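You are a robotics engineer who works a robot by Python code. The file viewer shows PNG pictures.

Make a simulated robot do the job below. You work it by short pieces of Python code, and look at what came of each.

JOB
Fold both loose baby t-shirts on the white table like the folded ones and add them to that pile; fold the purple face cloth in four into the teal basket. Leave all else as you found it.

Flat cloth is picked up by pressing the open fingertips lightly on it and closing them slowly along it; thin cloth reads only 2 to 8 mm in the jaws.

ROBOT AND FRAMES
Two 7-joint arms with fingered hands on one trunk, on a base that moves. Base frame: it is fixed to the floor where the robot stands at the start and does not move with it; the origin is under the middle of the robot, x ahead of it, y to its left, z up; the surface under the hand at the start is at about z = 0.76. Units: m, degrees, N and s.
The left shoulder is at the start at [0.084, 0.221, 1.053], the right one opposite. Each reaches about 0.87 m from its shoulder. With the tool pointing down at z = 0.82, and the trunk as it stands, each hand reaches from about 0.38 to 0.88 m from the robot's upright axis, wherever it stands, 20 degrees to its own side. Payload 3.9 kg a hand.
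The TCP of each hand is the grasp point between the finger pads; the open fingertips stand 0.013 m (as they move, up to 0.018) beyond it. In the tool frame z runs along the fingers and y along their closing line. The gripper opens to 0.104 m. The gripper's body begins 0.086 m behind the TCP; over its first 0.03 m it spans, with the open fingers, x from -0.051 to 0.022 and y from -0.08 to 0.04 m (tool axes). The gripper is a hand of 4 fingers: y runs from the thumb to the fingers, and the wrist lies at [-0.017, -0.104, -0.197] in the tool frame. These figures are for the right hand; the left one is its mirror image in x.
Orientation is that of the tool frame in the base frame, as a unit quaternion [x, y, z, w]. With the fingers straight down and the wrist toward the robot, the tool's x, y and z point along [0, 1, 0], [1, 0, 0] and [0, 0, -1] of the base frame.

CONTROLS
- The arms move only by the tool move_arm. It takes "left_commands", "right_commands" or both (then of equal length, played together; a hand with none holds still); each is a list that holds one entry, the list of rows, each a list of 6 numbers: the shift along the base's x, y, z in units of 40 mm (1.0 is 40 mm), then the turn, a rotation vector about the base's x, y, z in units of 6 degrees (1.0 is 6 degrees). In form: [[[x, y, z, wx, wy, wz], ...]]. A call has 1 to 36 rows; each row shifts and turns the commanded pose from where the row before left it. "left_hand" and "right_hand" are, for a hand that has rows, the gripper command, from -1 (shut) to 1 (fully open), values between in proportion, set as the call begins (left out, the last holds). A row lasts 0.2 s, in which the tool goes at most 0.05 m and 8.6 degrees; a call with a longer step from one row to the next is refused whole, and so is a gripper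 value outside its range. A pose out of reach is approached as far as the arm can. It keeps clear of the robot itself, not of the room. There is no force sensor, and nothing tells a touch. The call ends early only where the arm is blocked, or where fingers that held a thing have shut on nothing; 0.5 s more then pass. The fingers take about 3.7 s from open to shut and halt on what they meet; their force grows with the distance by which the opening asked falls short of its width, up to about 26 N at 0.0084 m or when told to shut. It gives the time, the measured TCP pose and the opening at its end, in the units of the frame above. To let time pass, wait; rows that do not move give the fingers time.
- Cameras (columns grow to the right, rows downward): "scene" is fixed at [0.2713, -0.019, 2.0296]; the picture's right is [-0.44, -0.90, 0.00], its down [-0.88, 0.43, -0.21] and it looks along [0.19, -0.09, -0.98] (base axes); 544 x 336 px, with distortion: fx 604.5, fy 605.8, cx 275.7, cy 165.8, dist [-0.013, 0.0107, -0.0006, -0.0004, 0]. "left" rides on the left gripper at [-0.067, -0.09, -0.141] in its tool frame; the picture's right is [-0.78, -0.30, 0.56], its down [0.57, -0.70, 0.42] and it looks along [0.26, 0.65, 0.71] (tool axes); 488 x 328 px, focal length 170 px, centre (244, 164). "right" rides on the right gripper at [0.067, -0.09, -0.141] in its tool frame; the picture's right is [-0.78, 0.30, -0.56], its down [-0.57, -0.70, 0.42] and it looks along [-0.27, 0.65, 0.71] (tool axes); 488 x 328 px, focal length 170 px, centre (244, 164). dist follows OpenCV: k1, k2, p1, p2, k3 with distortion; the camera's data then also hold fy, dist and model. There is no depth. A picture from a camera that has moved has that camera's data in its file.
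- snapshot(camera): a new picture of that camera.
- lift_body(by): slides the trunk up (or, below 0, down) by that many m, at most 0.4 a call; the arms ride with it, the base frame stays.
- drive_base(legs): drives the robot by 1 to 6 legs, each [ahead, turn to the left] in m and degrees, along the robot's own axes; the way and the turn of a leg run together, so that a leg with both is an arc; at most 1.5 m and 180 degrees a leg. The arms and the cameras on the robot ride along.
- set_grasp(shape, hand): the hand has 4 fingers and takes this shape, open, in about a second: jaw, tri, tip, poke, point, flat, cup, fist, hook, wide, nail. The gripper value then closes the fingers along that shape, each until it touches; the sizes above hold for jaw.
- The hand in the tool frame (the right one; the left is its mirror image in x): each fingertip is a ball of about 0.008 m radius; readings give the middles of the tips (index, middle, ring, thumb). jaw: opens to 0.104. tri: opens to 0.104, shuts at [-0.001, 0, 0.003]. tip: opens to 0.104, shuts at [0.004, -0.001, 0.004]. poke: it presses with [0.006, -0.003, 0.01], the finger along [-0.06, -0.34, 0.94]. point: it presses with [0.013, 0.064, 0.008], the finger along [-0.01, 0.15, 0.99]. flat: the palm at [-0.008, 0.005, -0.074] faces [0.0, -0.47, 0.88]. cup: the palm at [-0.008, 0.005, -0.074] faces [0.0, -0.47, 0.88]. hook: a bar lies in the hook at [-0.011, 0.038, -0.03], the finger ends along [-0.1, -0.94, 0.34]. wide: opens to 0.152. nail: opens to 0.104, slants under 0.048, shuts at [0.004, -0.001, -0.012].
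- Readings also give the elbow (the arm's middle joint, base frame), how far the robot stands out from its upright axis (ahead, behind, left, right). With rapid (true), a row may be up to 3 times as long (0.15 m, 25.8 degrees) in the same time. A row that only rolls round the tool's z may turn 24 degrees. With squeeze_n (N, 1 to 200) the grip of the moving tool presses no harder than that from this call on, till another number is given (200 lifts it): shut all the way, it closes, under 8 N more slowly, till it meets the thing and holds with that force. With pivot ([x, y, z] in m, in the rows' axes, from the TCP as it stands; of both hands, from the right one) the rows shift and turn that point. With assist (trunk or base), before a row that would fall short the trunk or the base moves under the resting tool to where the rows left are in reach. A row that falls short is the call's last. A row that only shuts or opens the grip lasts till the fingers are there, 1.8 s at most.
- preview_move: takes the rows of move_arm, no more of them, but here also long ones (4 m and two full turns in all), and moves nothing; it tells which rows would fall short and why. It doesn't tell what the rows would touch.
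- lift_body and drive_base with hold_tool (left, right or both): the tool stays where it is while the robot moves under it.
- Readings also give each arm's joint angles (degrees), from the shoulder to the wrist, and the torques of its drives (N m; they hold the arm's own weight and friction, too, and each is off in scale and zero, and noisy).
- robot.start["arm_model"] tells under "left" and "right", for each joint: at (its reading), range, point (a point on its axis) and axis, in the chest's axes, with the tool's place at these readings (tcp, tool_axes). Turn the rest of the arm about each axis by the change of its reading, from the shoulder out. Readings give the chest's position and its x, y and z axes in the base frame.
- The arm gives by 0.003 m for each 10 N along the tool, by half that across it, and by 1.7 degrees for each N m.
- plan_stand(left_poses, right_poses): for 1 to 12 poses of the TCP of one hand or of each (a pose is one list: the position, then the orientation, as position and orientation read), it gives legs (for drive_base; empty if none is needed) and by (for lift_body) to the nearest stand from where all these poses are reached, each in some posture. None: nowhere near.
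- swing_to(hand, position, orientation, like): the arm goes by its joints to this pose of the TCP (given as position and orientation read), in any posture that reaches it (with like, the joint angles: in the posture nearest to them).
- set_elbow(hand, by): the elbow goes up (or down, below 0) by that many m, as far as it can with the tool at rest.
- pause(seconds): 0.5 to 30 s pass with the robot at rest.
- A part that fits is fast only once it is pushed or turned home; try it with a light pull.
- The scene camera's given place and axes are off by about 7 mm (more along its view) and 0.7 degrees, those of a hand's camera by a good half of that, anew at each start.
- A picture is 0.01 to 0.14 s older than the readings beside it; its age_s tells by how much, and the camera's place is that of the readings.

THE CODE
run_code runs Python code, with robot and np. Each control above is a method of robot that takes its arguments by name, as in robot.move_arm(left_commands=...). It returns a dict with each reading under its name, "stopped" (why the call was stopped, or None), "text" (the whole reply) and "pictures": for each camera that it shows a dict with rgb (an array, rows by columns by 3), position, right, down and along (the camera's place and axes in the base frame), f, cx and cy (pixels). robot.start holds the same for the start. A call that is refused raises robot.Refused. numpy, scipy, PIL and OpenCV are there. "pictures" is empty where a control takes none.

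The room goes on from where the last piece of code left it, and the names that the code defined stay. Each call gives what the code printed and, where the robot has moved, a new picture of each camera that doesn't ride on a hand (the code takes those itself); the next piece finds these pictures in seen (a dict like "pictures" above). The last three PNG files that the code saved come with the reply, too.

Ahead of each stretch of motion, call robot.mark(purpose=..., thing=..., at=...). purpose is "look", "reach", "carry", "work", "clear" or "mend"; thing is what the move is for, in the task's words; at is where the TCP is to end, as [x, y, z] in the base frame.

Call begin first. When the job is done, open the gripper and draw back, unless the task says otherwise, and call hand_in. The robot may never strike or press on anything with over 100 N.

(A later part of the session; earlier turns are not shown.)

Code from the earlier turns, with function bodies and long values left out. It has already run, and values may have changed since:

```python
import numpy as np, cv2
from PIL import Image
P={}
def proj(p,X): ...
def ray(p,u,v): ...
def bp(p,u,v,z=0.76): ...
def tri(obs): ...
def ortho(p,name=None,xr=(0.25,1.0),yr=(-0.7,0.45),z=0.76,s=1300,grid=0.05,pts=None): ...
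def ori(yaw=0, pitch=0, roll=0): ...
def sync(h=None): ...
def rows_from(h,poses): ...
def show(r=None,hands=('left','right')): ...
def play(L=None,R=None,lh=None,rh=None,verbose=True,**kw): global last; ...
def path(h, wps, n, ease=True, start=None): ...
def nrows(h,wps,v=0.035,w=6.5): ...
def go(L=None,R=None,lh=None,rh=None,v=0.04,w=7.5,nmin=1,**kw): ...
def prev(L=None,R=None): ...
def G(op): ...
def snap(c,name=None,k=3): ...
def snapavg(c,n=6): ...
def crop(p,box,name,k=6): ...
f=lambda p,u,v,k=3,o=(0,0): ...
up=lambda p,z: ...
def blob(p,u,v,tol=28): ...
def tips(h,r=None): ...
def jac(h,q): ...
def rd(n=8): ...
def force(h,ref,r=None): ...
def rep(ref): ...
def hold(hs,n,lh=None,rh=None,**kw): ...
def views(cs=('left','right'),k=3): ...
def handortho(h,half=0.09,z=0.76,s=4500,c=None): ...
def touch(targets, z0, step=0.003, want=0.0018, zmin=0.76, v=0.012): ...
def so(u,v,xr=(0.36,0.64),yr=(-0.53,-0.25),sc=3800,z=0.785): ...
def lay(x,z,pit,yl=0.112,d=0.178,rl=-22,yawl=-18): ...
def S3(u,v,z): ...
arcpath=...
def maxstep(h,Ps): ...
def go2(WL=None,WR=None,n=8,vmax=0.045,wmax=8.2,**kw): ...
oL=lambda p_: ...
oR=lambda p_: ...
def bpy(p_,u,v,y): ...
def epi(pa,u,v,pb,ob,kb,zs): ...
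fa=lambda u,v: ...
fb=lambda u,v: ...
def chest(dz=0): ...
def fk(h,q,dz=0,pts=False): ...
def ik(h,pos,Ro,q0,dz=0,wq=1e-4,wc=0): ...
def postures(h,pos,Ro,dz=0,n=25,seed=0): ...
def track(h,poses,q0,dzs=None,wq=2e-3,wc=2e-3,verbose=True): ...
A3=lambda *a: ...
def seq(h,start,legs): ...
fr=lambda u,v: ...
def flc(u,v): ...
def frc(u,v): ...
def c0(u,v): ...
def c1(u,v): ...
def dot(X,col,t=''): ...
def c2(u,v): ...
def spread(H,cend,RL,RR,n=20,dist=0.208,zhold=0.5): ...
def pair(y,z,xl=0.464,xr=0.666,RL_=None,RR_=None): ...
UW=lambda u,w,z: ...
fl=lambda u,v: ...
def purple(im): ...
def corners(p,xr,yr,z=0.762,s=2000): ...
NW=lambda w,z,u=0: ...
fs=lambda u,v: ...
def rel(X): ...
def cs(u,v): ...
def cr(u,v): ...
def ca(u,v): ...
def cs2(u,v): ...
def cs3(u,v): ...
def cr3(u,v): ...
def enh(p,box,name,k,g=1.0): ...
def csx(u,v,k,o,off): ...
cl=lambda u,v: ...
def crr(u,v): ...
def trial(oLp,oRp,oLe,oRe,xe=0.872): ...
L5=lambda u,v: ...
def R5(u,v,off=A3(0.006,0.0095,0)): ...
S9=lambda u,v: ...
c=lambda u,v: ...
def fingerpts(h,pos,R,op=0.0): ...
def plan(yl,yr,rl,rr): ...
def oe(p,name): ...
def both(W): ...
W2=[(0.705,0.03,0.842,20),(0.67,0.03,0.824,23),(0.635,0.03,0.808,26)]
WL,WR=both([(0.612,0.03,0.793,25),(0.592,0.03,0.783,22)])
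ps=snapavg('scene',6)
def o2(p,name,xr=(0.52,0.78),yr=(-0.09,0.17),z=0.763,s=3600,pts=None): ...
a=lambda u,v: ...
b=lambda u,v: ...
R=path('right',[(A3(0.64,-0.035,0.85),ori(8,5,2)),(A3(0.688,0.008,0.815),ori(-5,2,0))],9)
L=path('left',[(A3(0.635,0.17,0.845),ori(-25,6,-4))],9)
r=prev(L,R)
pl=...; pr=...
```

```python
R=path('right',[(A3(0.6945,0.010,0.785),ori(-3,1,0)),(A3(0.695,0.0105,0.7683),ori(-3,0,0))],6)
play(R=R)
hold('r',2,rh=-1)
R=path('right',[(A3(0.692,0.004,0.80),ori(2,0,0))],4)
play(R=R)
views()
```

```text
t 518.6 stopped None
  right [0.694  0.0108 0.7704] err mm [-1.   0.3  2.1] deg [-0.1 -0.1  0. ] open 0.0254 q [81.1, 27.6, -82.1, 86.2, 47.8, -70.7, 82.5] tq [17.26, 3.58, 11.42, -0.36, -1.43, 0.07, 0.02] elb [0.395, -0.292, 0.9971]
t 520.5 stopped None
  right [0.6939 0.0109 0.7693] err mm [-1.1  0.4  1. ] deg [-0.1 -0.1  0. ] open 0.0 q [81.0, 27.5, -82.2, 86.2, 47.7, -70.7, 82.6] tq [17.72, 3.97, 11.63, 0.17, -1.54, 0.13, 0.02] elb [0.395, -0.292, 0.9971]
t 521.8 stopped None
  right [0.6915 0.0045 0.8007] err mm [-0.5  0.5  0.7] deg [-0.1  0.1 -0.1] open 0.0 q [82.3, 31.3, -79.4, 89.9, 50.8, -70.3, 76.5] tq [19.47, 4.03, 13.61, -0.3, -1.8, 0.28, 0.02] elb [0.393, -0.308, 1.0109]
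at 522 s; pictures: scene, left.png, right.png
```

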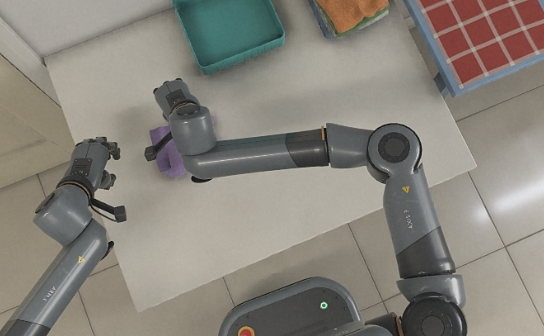

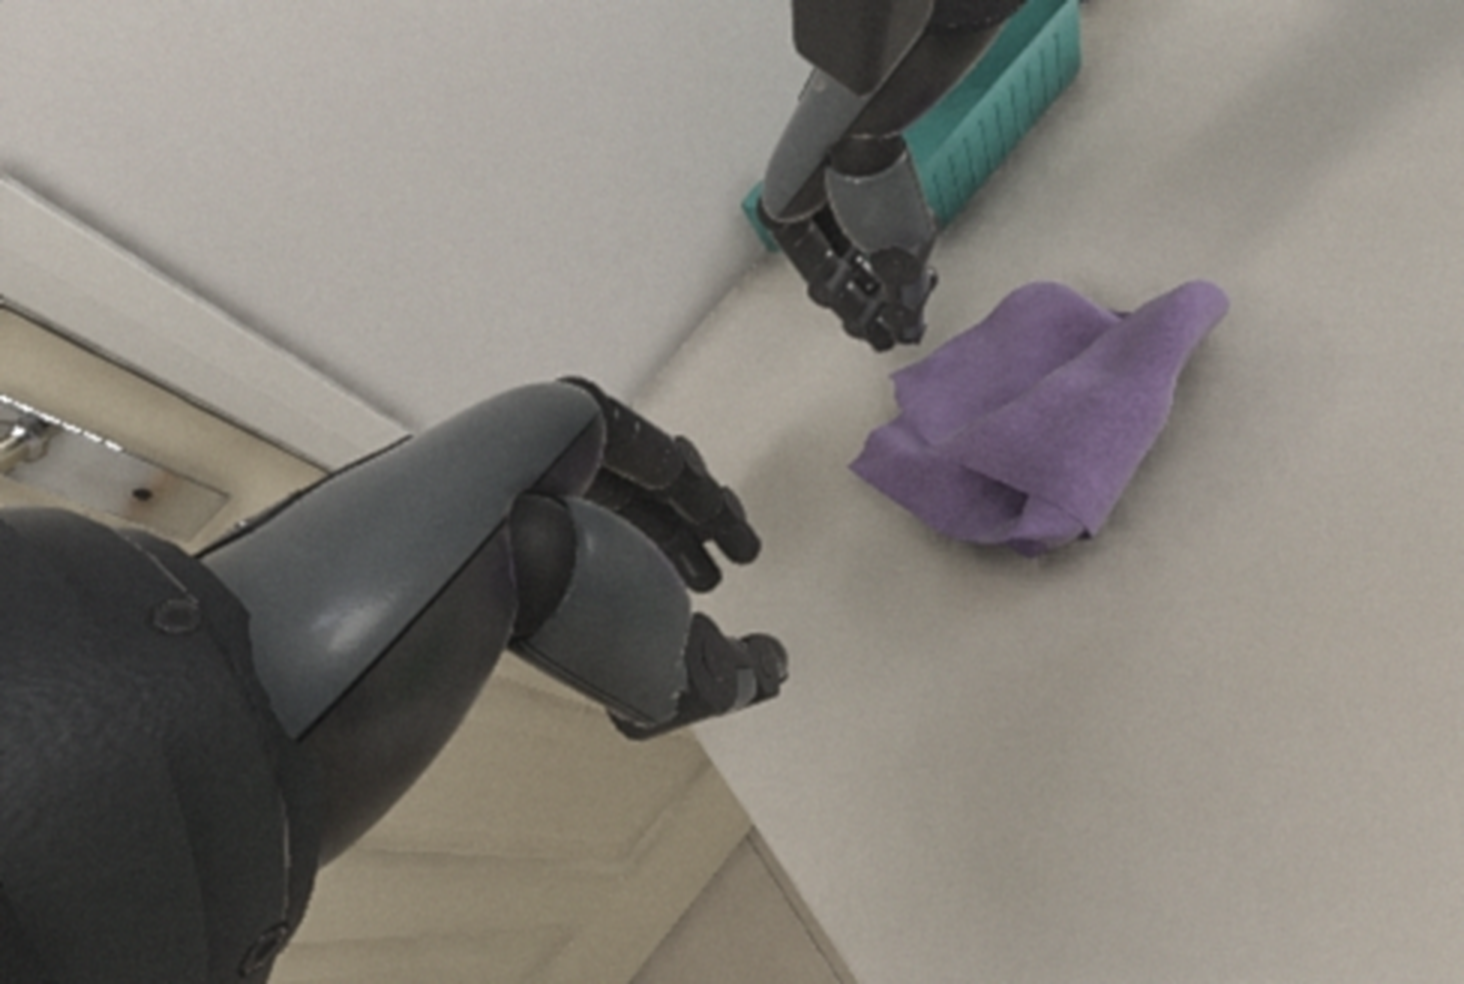

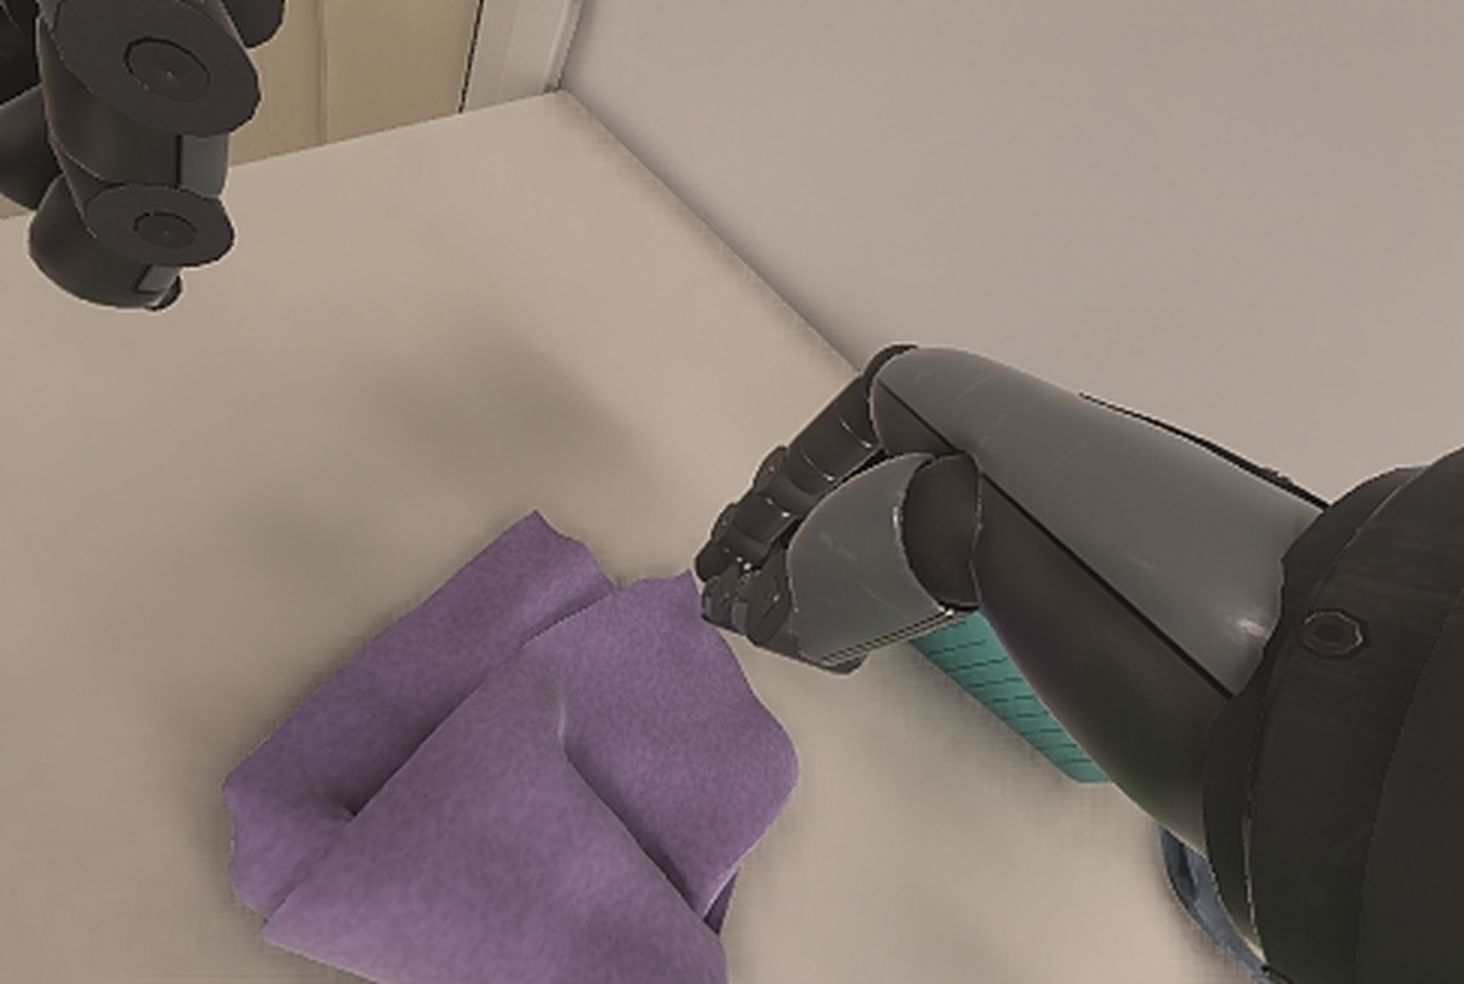

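```python
pl=P['left'];pr=P['right']
a=lambda u,v:f(pl,u,v); b=lambda u,v:f(pr,u,v)
for n,o in dict(c4=[a(890,377),b(690,568)],c3=[a(848,466),b(536,510)],j=[a(900,415),b(620,588)],e=[a(1030,283),b(790,745)]).items():
    X,e=tri(o); print(n,np.round(X,3),e,np.round(bp(*o[0],0.763),3),np.round(bp(*o[1],0.763),3))
tip=bp(*b(690,568),0.764)
d1=np.array([-0.55,-0.835,0]); d2=np.array([-0.835,0.55,0])
c=tip+0.029*d1+0.0135*d2; print(tip,c)
o60=ori(57,0,0)
R=path('right',[(A3(c[0],c[1],0.797),o60)],9)
r=prev(R=R)
if 'every row is in reach' in r['text']:
    play(R=R,rh=G(0.026))
    pl=snapavg('left',4); pr=snapavg('right',4)
    crop(pl,(0,0,488,328),'left.png',3);crop(pr,(0,0,488,328),'right.png',3)
    o2(pr,'a.png',xr=(0.6,0.76),yr=(-0.07,0.11),s=5000,pts=tips('right'))
```

```text
c4 [0.72  0.011 0.758] [array([ 1.8, -0.2]), array([-0.2, -2.4])] [0.718 0.016 0.763] [0.713 0.011 0.763]
c3 [0.699 0.077 0.76 ] [array([1.7, 0.1]), array([ 0.2, -2.4])] [0.7   0.079 0.763] [0.695 0.075 0.763]
j [0.693 0.034 0.759] [array([ 2.4, -0.3]), array([-0.3, -3.3])] [0.694 0.038 0.763] [0.688 0.033 0.763]
e [ 0.665 -0.046  0.783] [array([ 0.6, -0.4]), array([-0.4, -0.8])] [ 0.68  -0.066  0.763] [ 0.672 -0.061  0.763]
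[0.71280324 0.01119891 0.764     ] [ 0.68558074 -0.00559109  0.764     ]
every row is in reach
right fingertips at the last pose, as now bent (base frame): [[0.682, 0.003, 0.793], [0.695, -0.009, 0.795], [0.712, -0.019, 0.797], [0.682, -0.01, 0.796]]
t 524.6 stopped None
  right [ 0.6842 -0.0051  0.7969] err mm [-1.4  0.5 -0.1] deg [-0.  -0.5  0.1] open 0.0256 q [79.9, 38.0, -73.0, 85.8, 86.2, -49.9, 1.2] tq [19.61, 4.48, 14.37, -0.12, -1.04, 0.86, 0.01] elb [0.382, -0.3421, 1.0101]
at 525 s; pictures: scene, left.png, right.png, a.png
```

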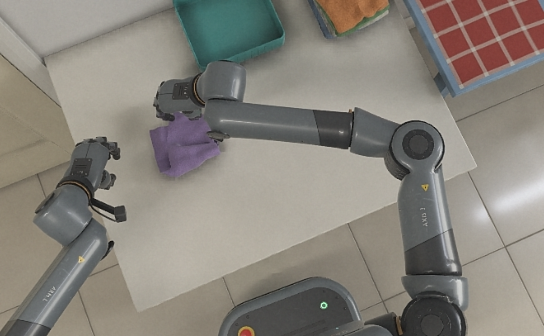

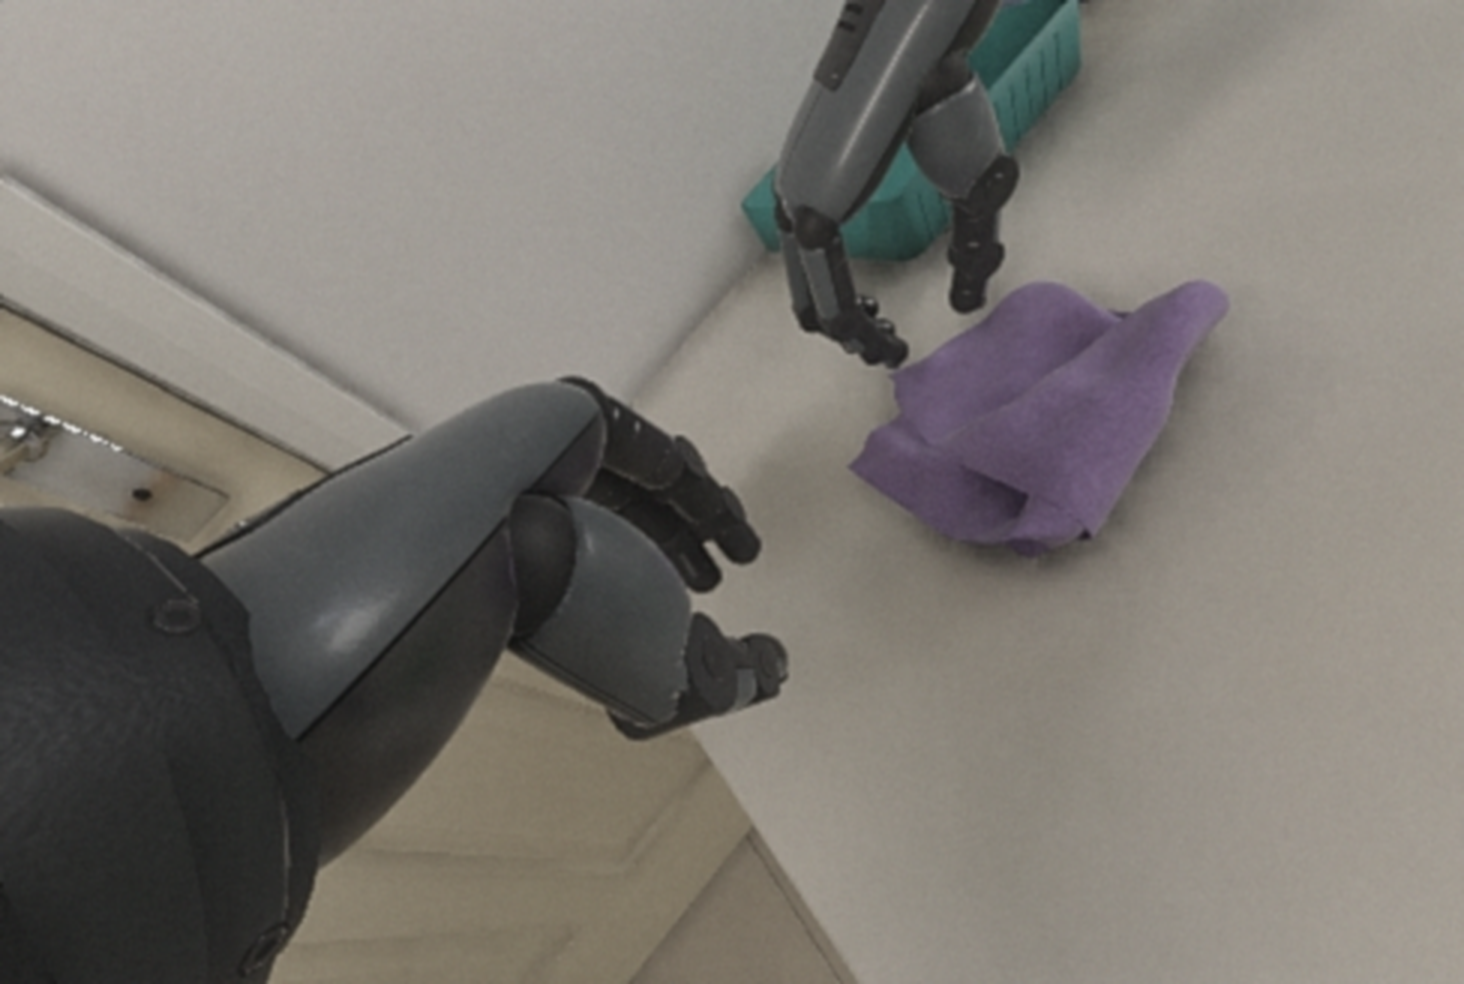

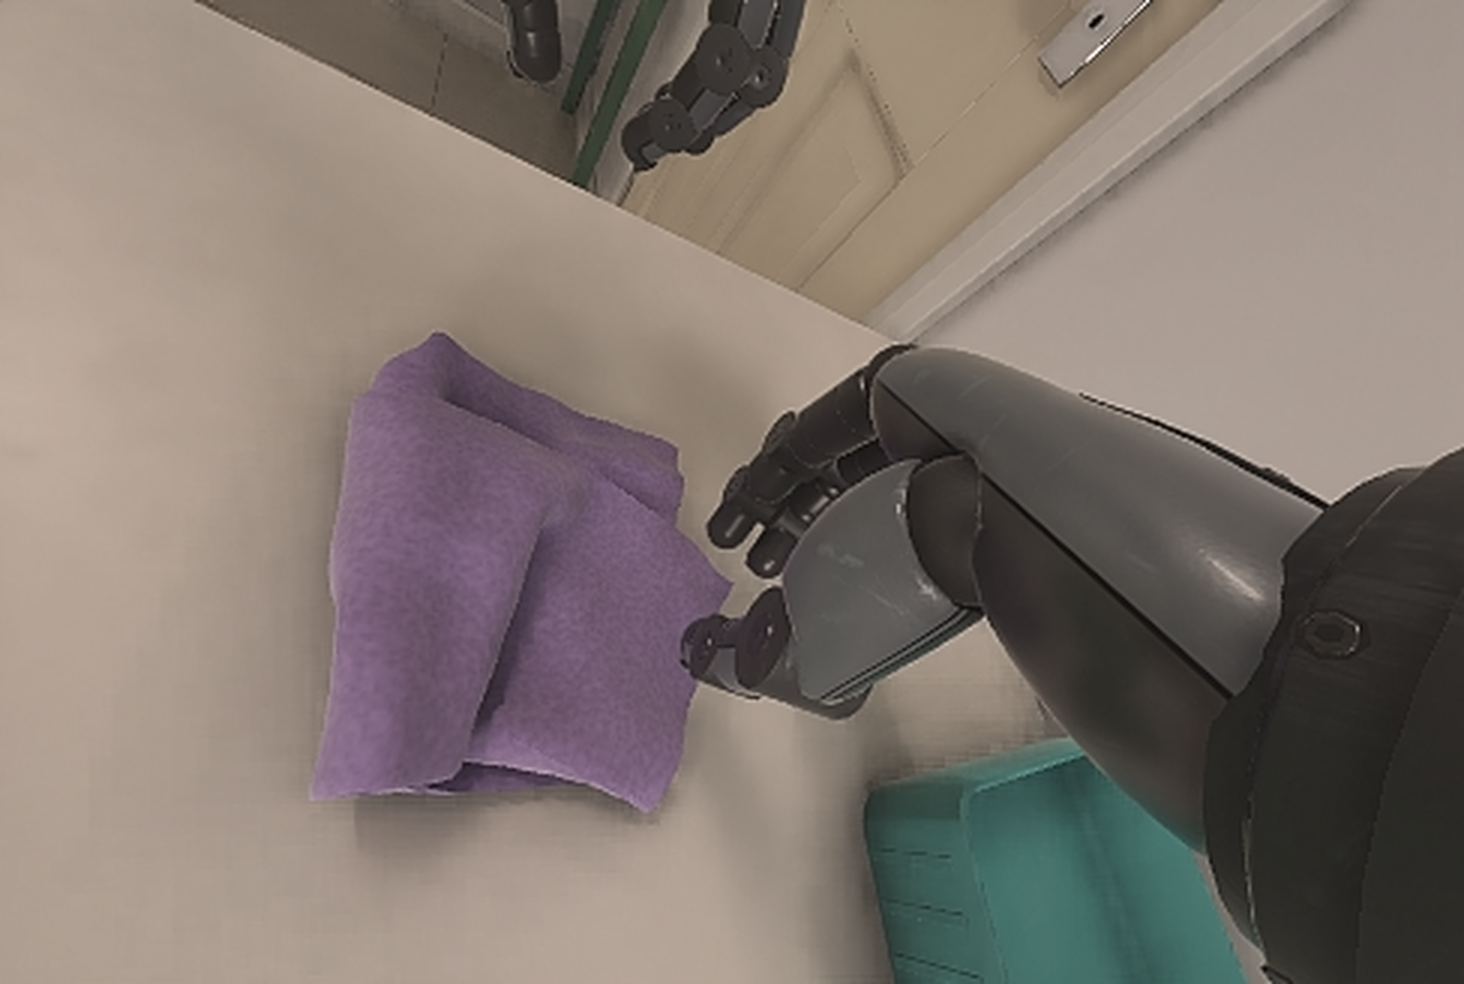

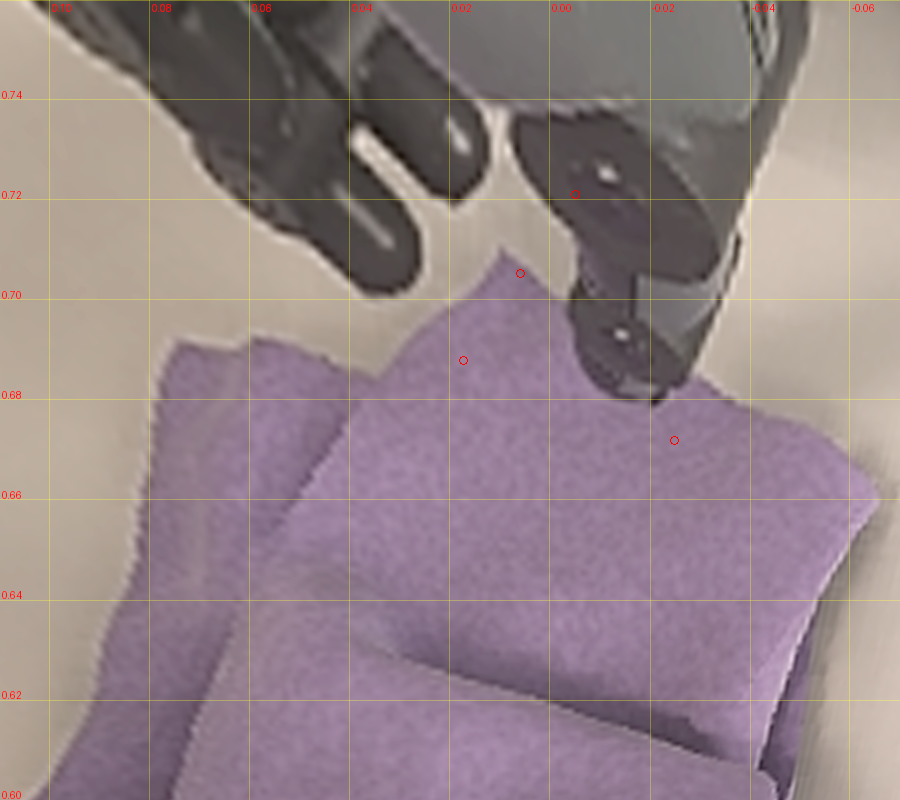

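```python
p=A3(0.6835,-0.0048,0.7678)
R=path('right',[(p,o60)],5)
play(R=R)
hold('r',2,rh=-1)
R=path('right',[(p+[-0.003,-0.012,0.034],o60)],4)
play(R=R)
views()
```

```text
t 525.8 stopped None
  right [ 0.6821 -0.0045  0.7714] err mm [-1.4  0.3  3.6] deg [-0.5 -0.3  0. ] open 0.0257 q [78.9, 37.1, -75.4, 85.1, 84.9, -47.5, 1.5] tq [17.64, 4.1, 11.23, 0.59, -1.0, 0.63, 0.01] elb [0.3819, -0.339, 1.002]
t 527.6 stopped None
  right [ 0.682  -0.0041  0.7707] err mm [-1.5  0.7  2.9] deg [-0.5 -0.3  0. ] open 0.0 q [78.9, 37.1, -75.5, 85.2, 84.9, -47.5, 1.6] tq [17.76, 4.88, 11.84, 0.22, -1.01, 0.73, -0.03] elb [0.3819, -0.339, 1.002]
t 528.9 stopped None
  right [ 0.6792 -0.0161  0.8017] err mm [-1.3  0.7 -0.1] deg [-0.4 -0.2  0. ] open 0.0 q [80.2, 40.3, -73.0, 88.0, 87.0, -50.5, 1.2] tq [20.14, 4.84, 14.22, 0.17, -1.09, 0.85, 0.03] elb [0.3781, -0.352, 1.0149]
at 529 s; pictures: scene, left.png, right.png
```

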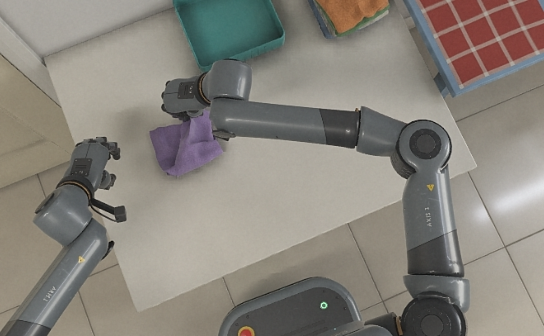

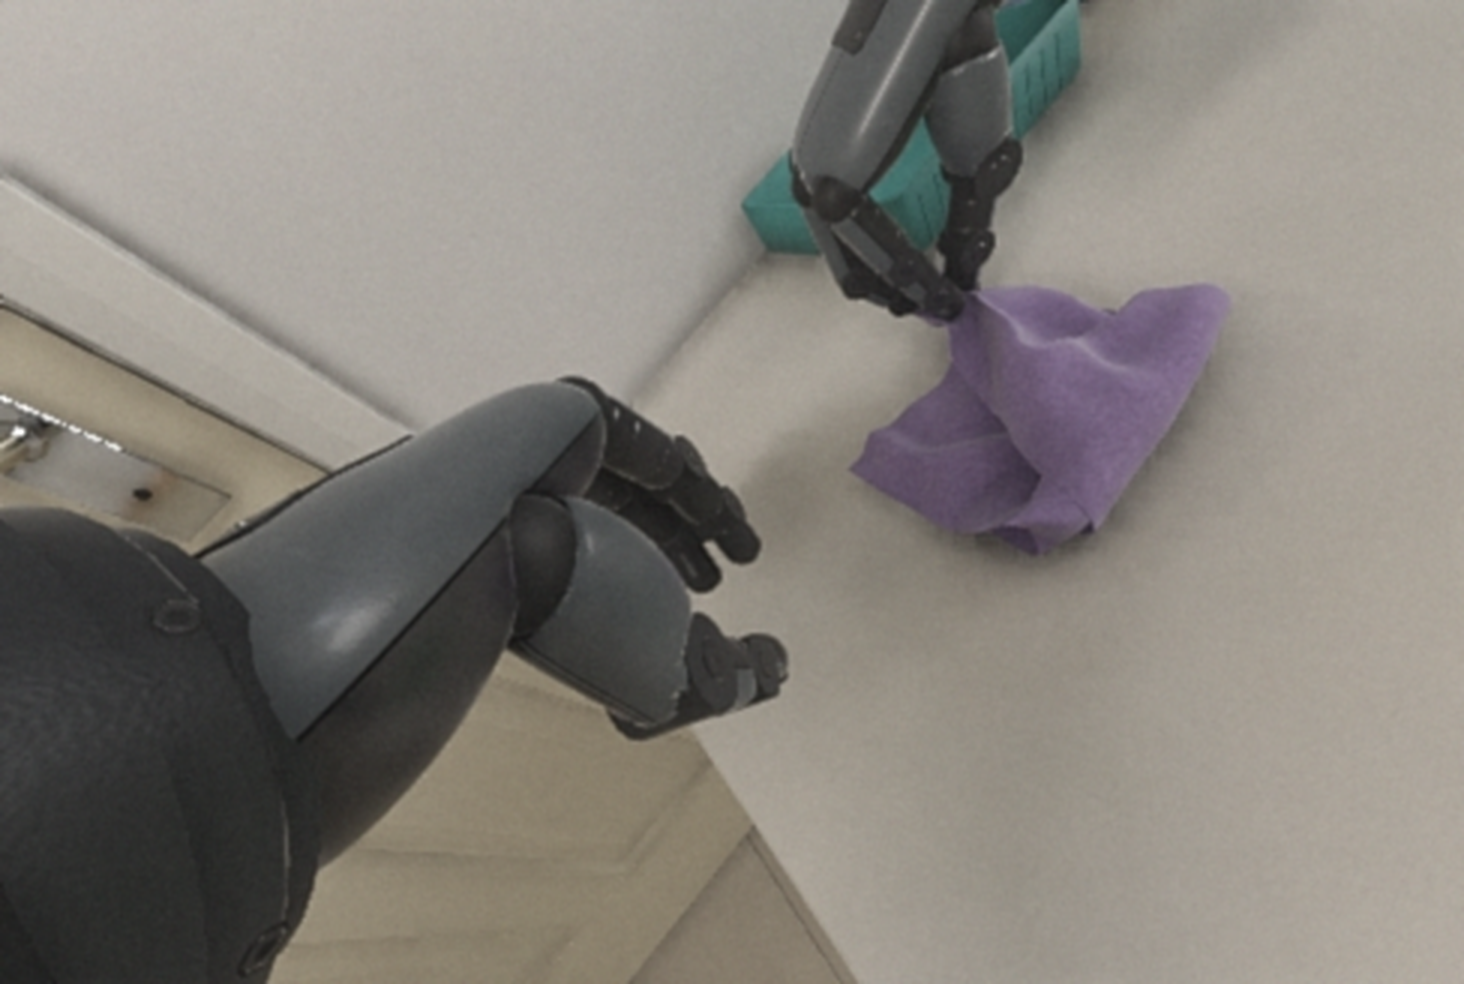

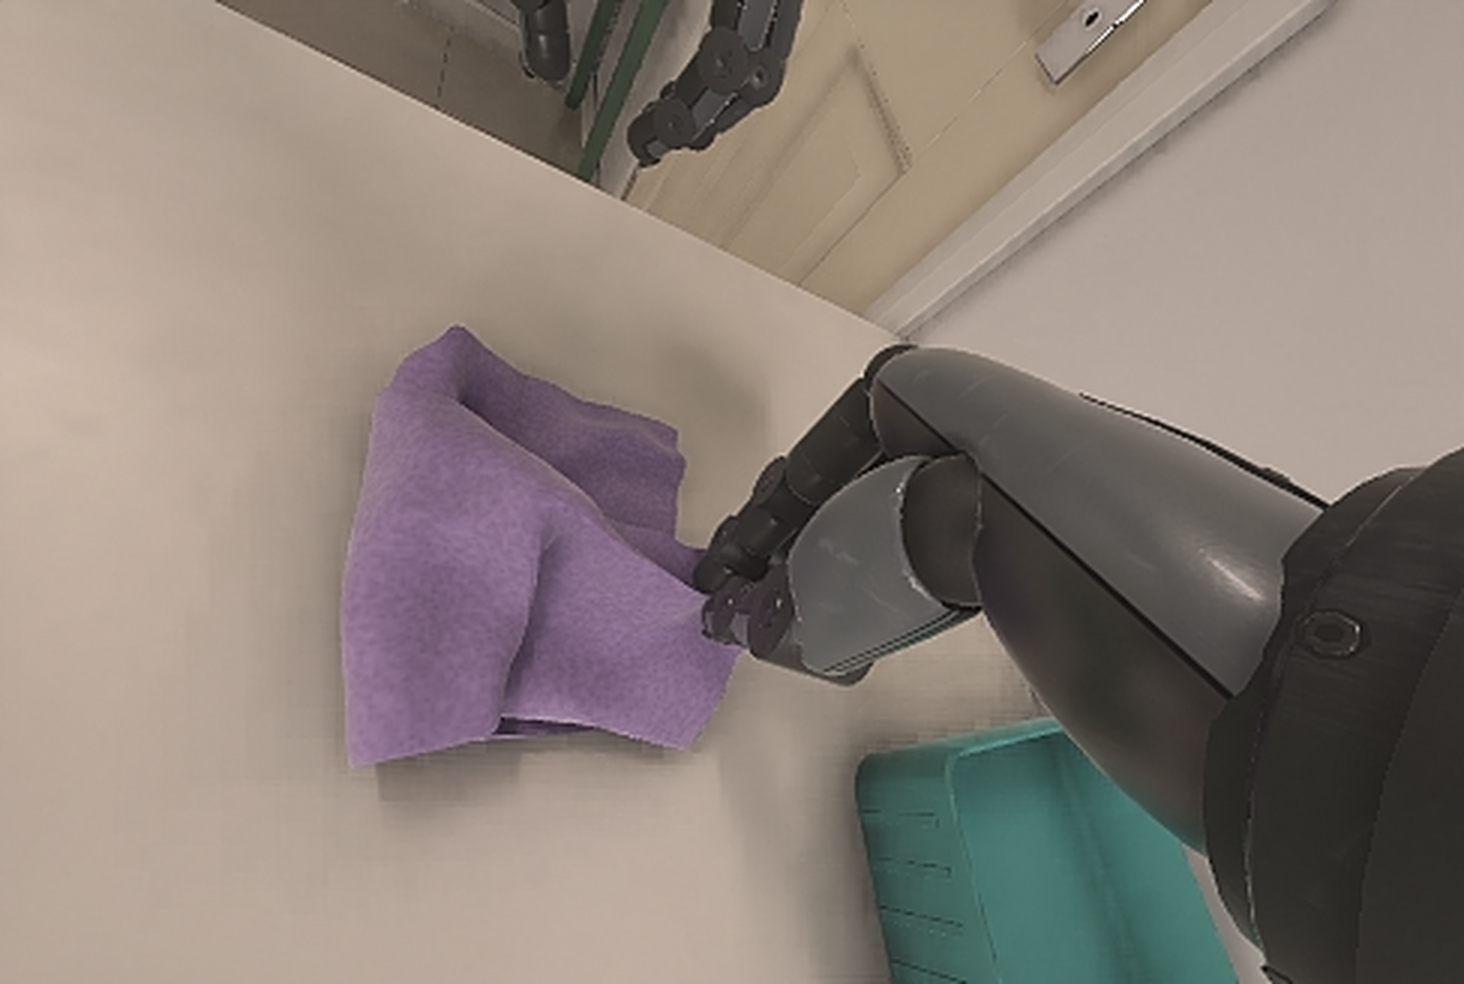

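```python
R=path('right',[(A3(0.655,-0.04,0.825),ori(66,2,0)),(A3(0.635,-0.055,0.832),ori(72,4,0))],9)
oL=ori(-10,0,0)
L=path('left',[(A3(0.655,0.125,0.83),ori(-17,3,-2)),(A3(0.674,0.076,0.803),oL)],9)
r=prev(L,R)
if 'every row is in reach' in r['text']:
    robot.mark(purpose='mend',thing='purple face cloth',at=[0.674,0.076,0.77])
    play(L,R)
    pl=snapavg('left',4); pr=snapavg('right',4)
    crop(pl,(0,0,488,328),'left.png',3);crop(pr,(0,0,488,328),'right.png',3)
    o2(pl,'a.png',xr=(0.58,0.74),yr=(-0.04,0.14),s=5000,pts=tips('left'))
```

```text
every row is in reach
left fingertips at the last pose, as now bent (base frame): [[0.693, 0.064, 0.798], [0.697, 0.083, 0.798], [0.7, 0.103, 0.801], [0.652, 0.079, 0.799]]
right fingertips at the last pose, as now bent (base frame): [[0.627, -0.053, 0.83], [0.646, -0.054, 0.829], [0.661, -0.064, 0.832], [0.634, -0.064, 0.829]]
t 531.2 stopped None
  left [0.6744 0.0758 0.8018] err mm [ 0.4 -0.2 -1.2] deg [0.2 0.3 0.1] open 0.0265 q [106.9, 66.4, -117.3, 114.9, 58.7, -43.2, 83.3] tq [14.98, 3.37, 7.66, -3.93, -1.07, 0.03, -0.04] elb [0.3699, 0.3589, 1.1398]
  right [ 0.6334 -0.0553  0.8325] err mm [-1.6 -0.3  0.5] deg [-0.4  0.1 -0.1] open 0.0 q [76.1, 51.6, -65.4, 97.9, 101.8, -53.9, -19.7] tq [19.22, 4.52, 14.23, -0.2, -0.72, 0.82, 0.03] elb [0.3479, -0.4042, 1.0192]
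at 531 s; pictures: scene, left.png, right.png, a.png
```

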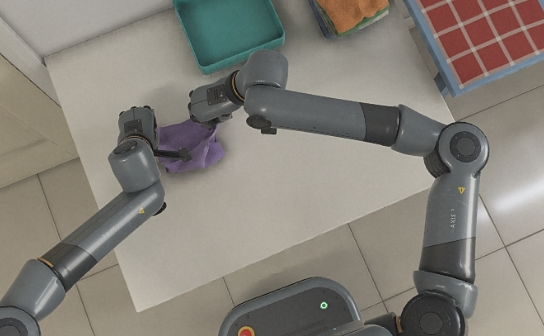

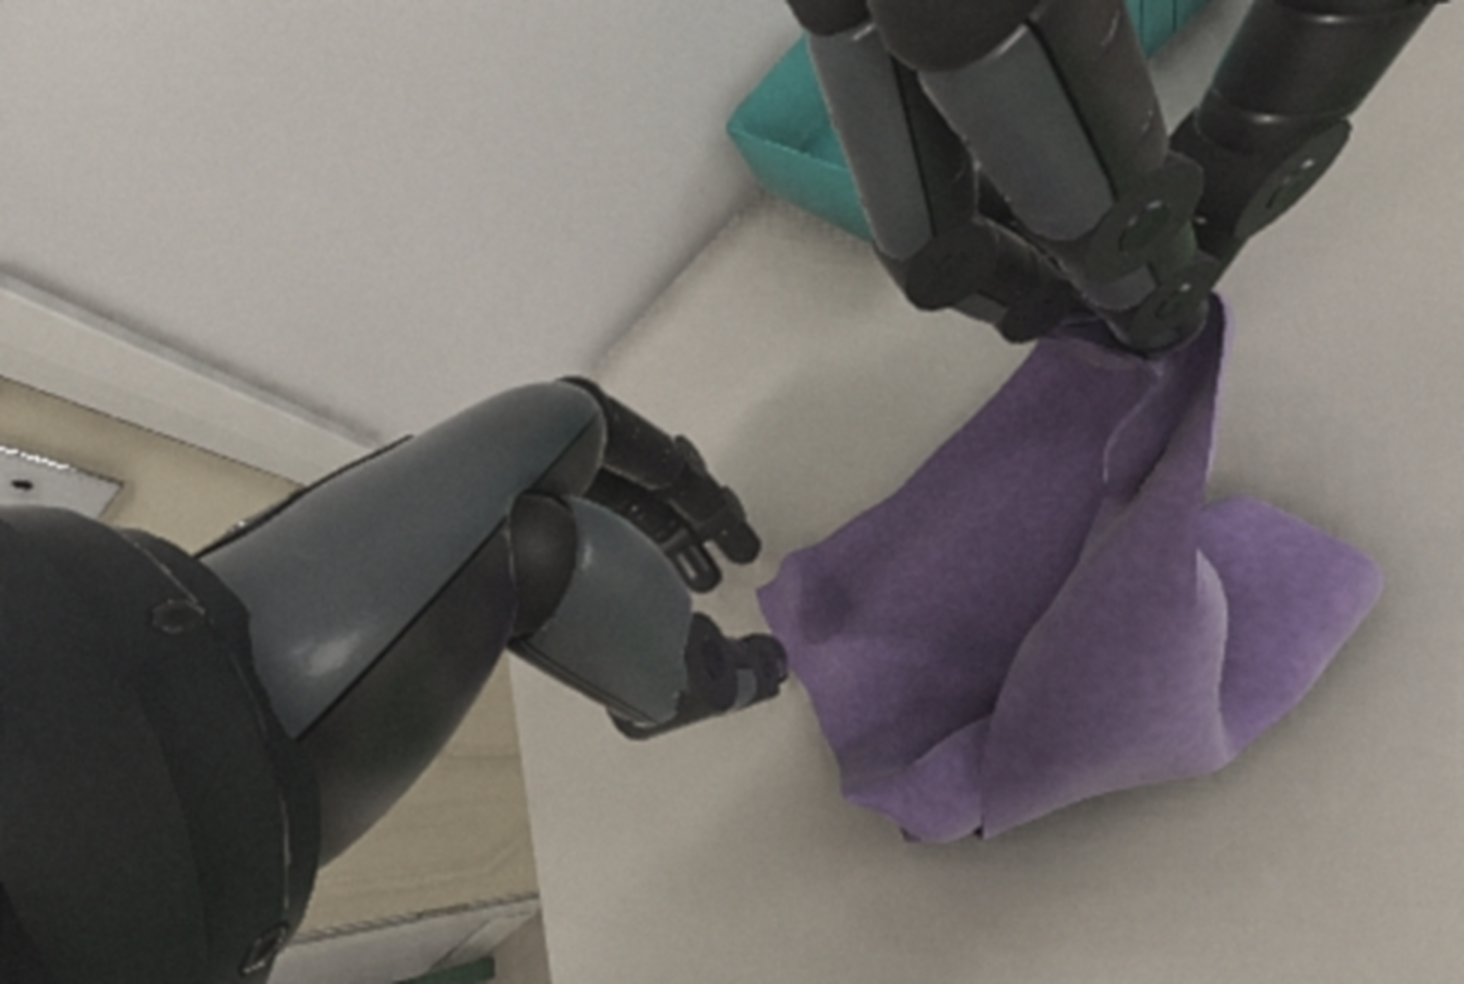

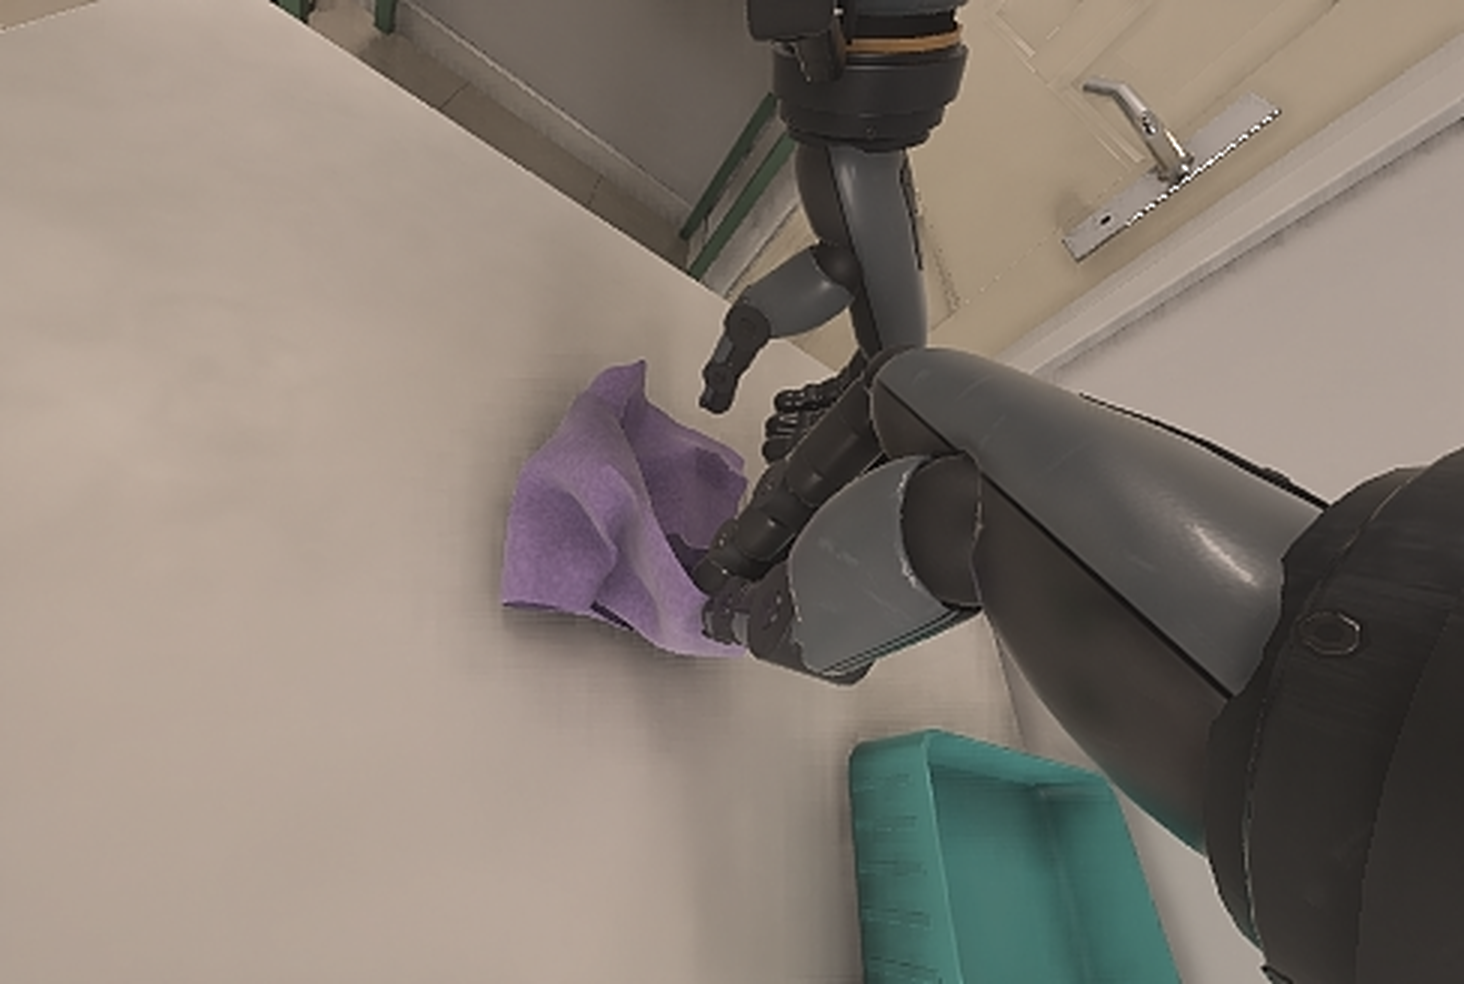

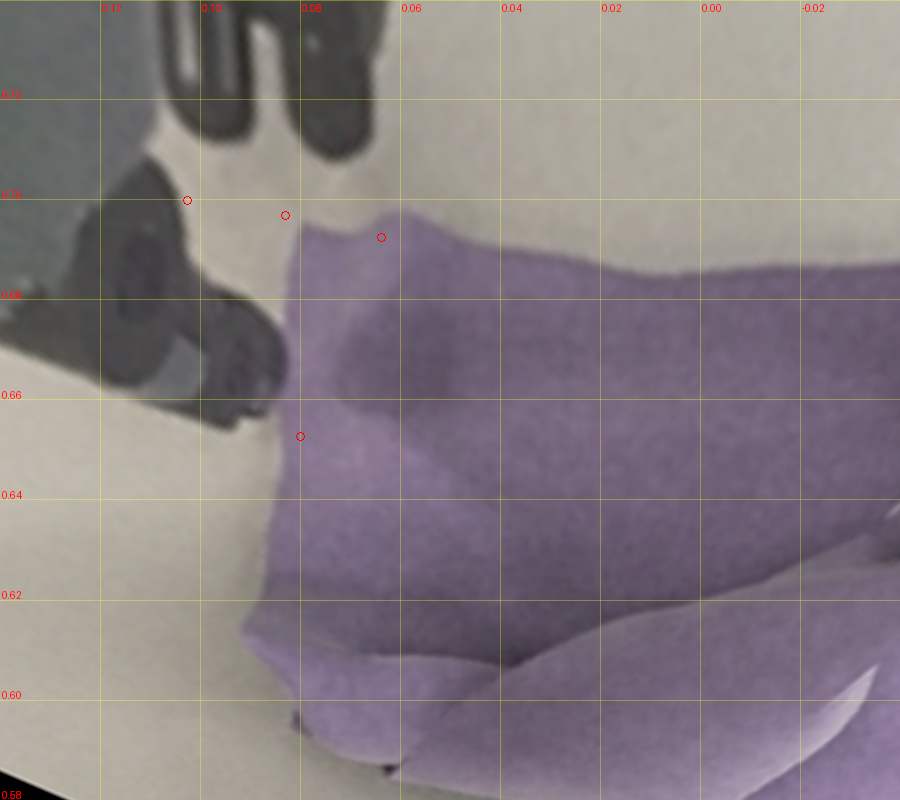

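```python
oL=ori(-4,0,0)
p=A3(0.6675,0.0755,0.7692)
L=path('left',[(p+[0,0,0.012],oL),(p,oL)],5)
play(L=L)
hold('l',2,lh=-1)
L=path('left',[(p+[0,0.003,0.045],oL)],5)
play(L=L)
views()
```

```text
t 532.7 stopped None
  left [0.6686 0.0746 0.7756] err mm [ 1.1 -0.9  6.4] deg [-0.2 -0.2 -0.2] open 0.0268 q [102.8, 64.5, -116.9, 115.1, 52.1, -46.9, 93.4] tq [9.45, 2.3, 2.7, -1.37, 0.36, -0.12, -0.32] elb [0.379, 0.355, 1.124]
t 535.0 stopped None
  left [0.6687 0.0741 0.7751] err mm [ 1.2 -1.4  5.9] deg [-0.2 -0.2 -0.2] open 0.0 q [102.8, 64.4, -116.8, 115.0, 52.0, -46.9, 93.5] tq [9.53, 2.21, 2.9, -1.53, 0.22, -0.22, -0.24] elb [0.3802, 0.3551, 1.1239]
t 536.4 stopped None
  left [0.6683 0.0786 0.8129] err mm [ 0.8  0.1 -1.3] deg [ 0.   0.3 -0.2] open 0.0 q [107.9, 67.2, -116.2, 116.9, 59.4, -48.4, 88.2] tq [15.42, 3.9, 7.41, -3.76, -0.96, -0.05, -0.1] elb [0.366, 0.36, 1.144]
at 536 s; pictures: scene, left.png, right.png
```

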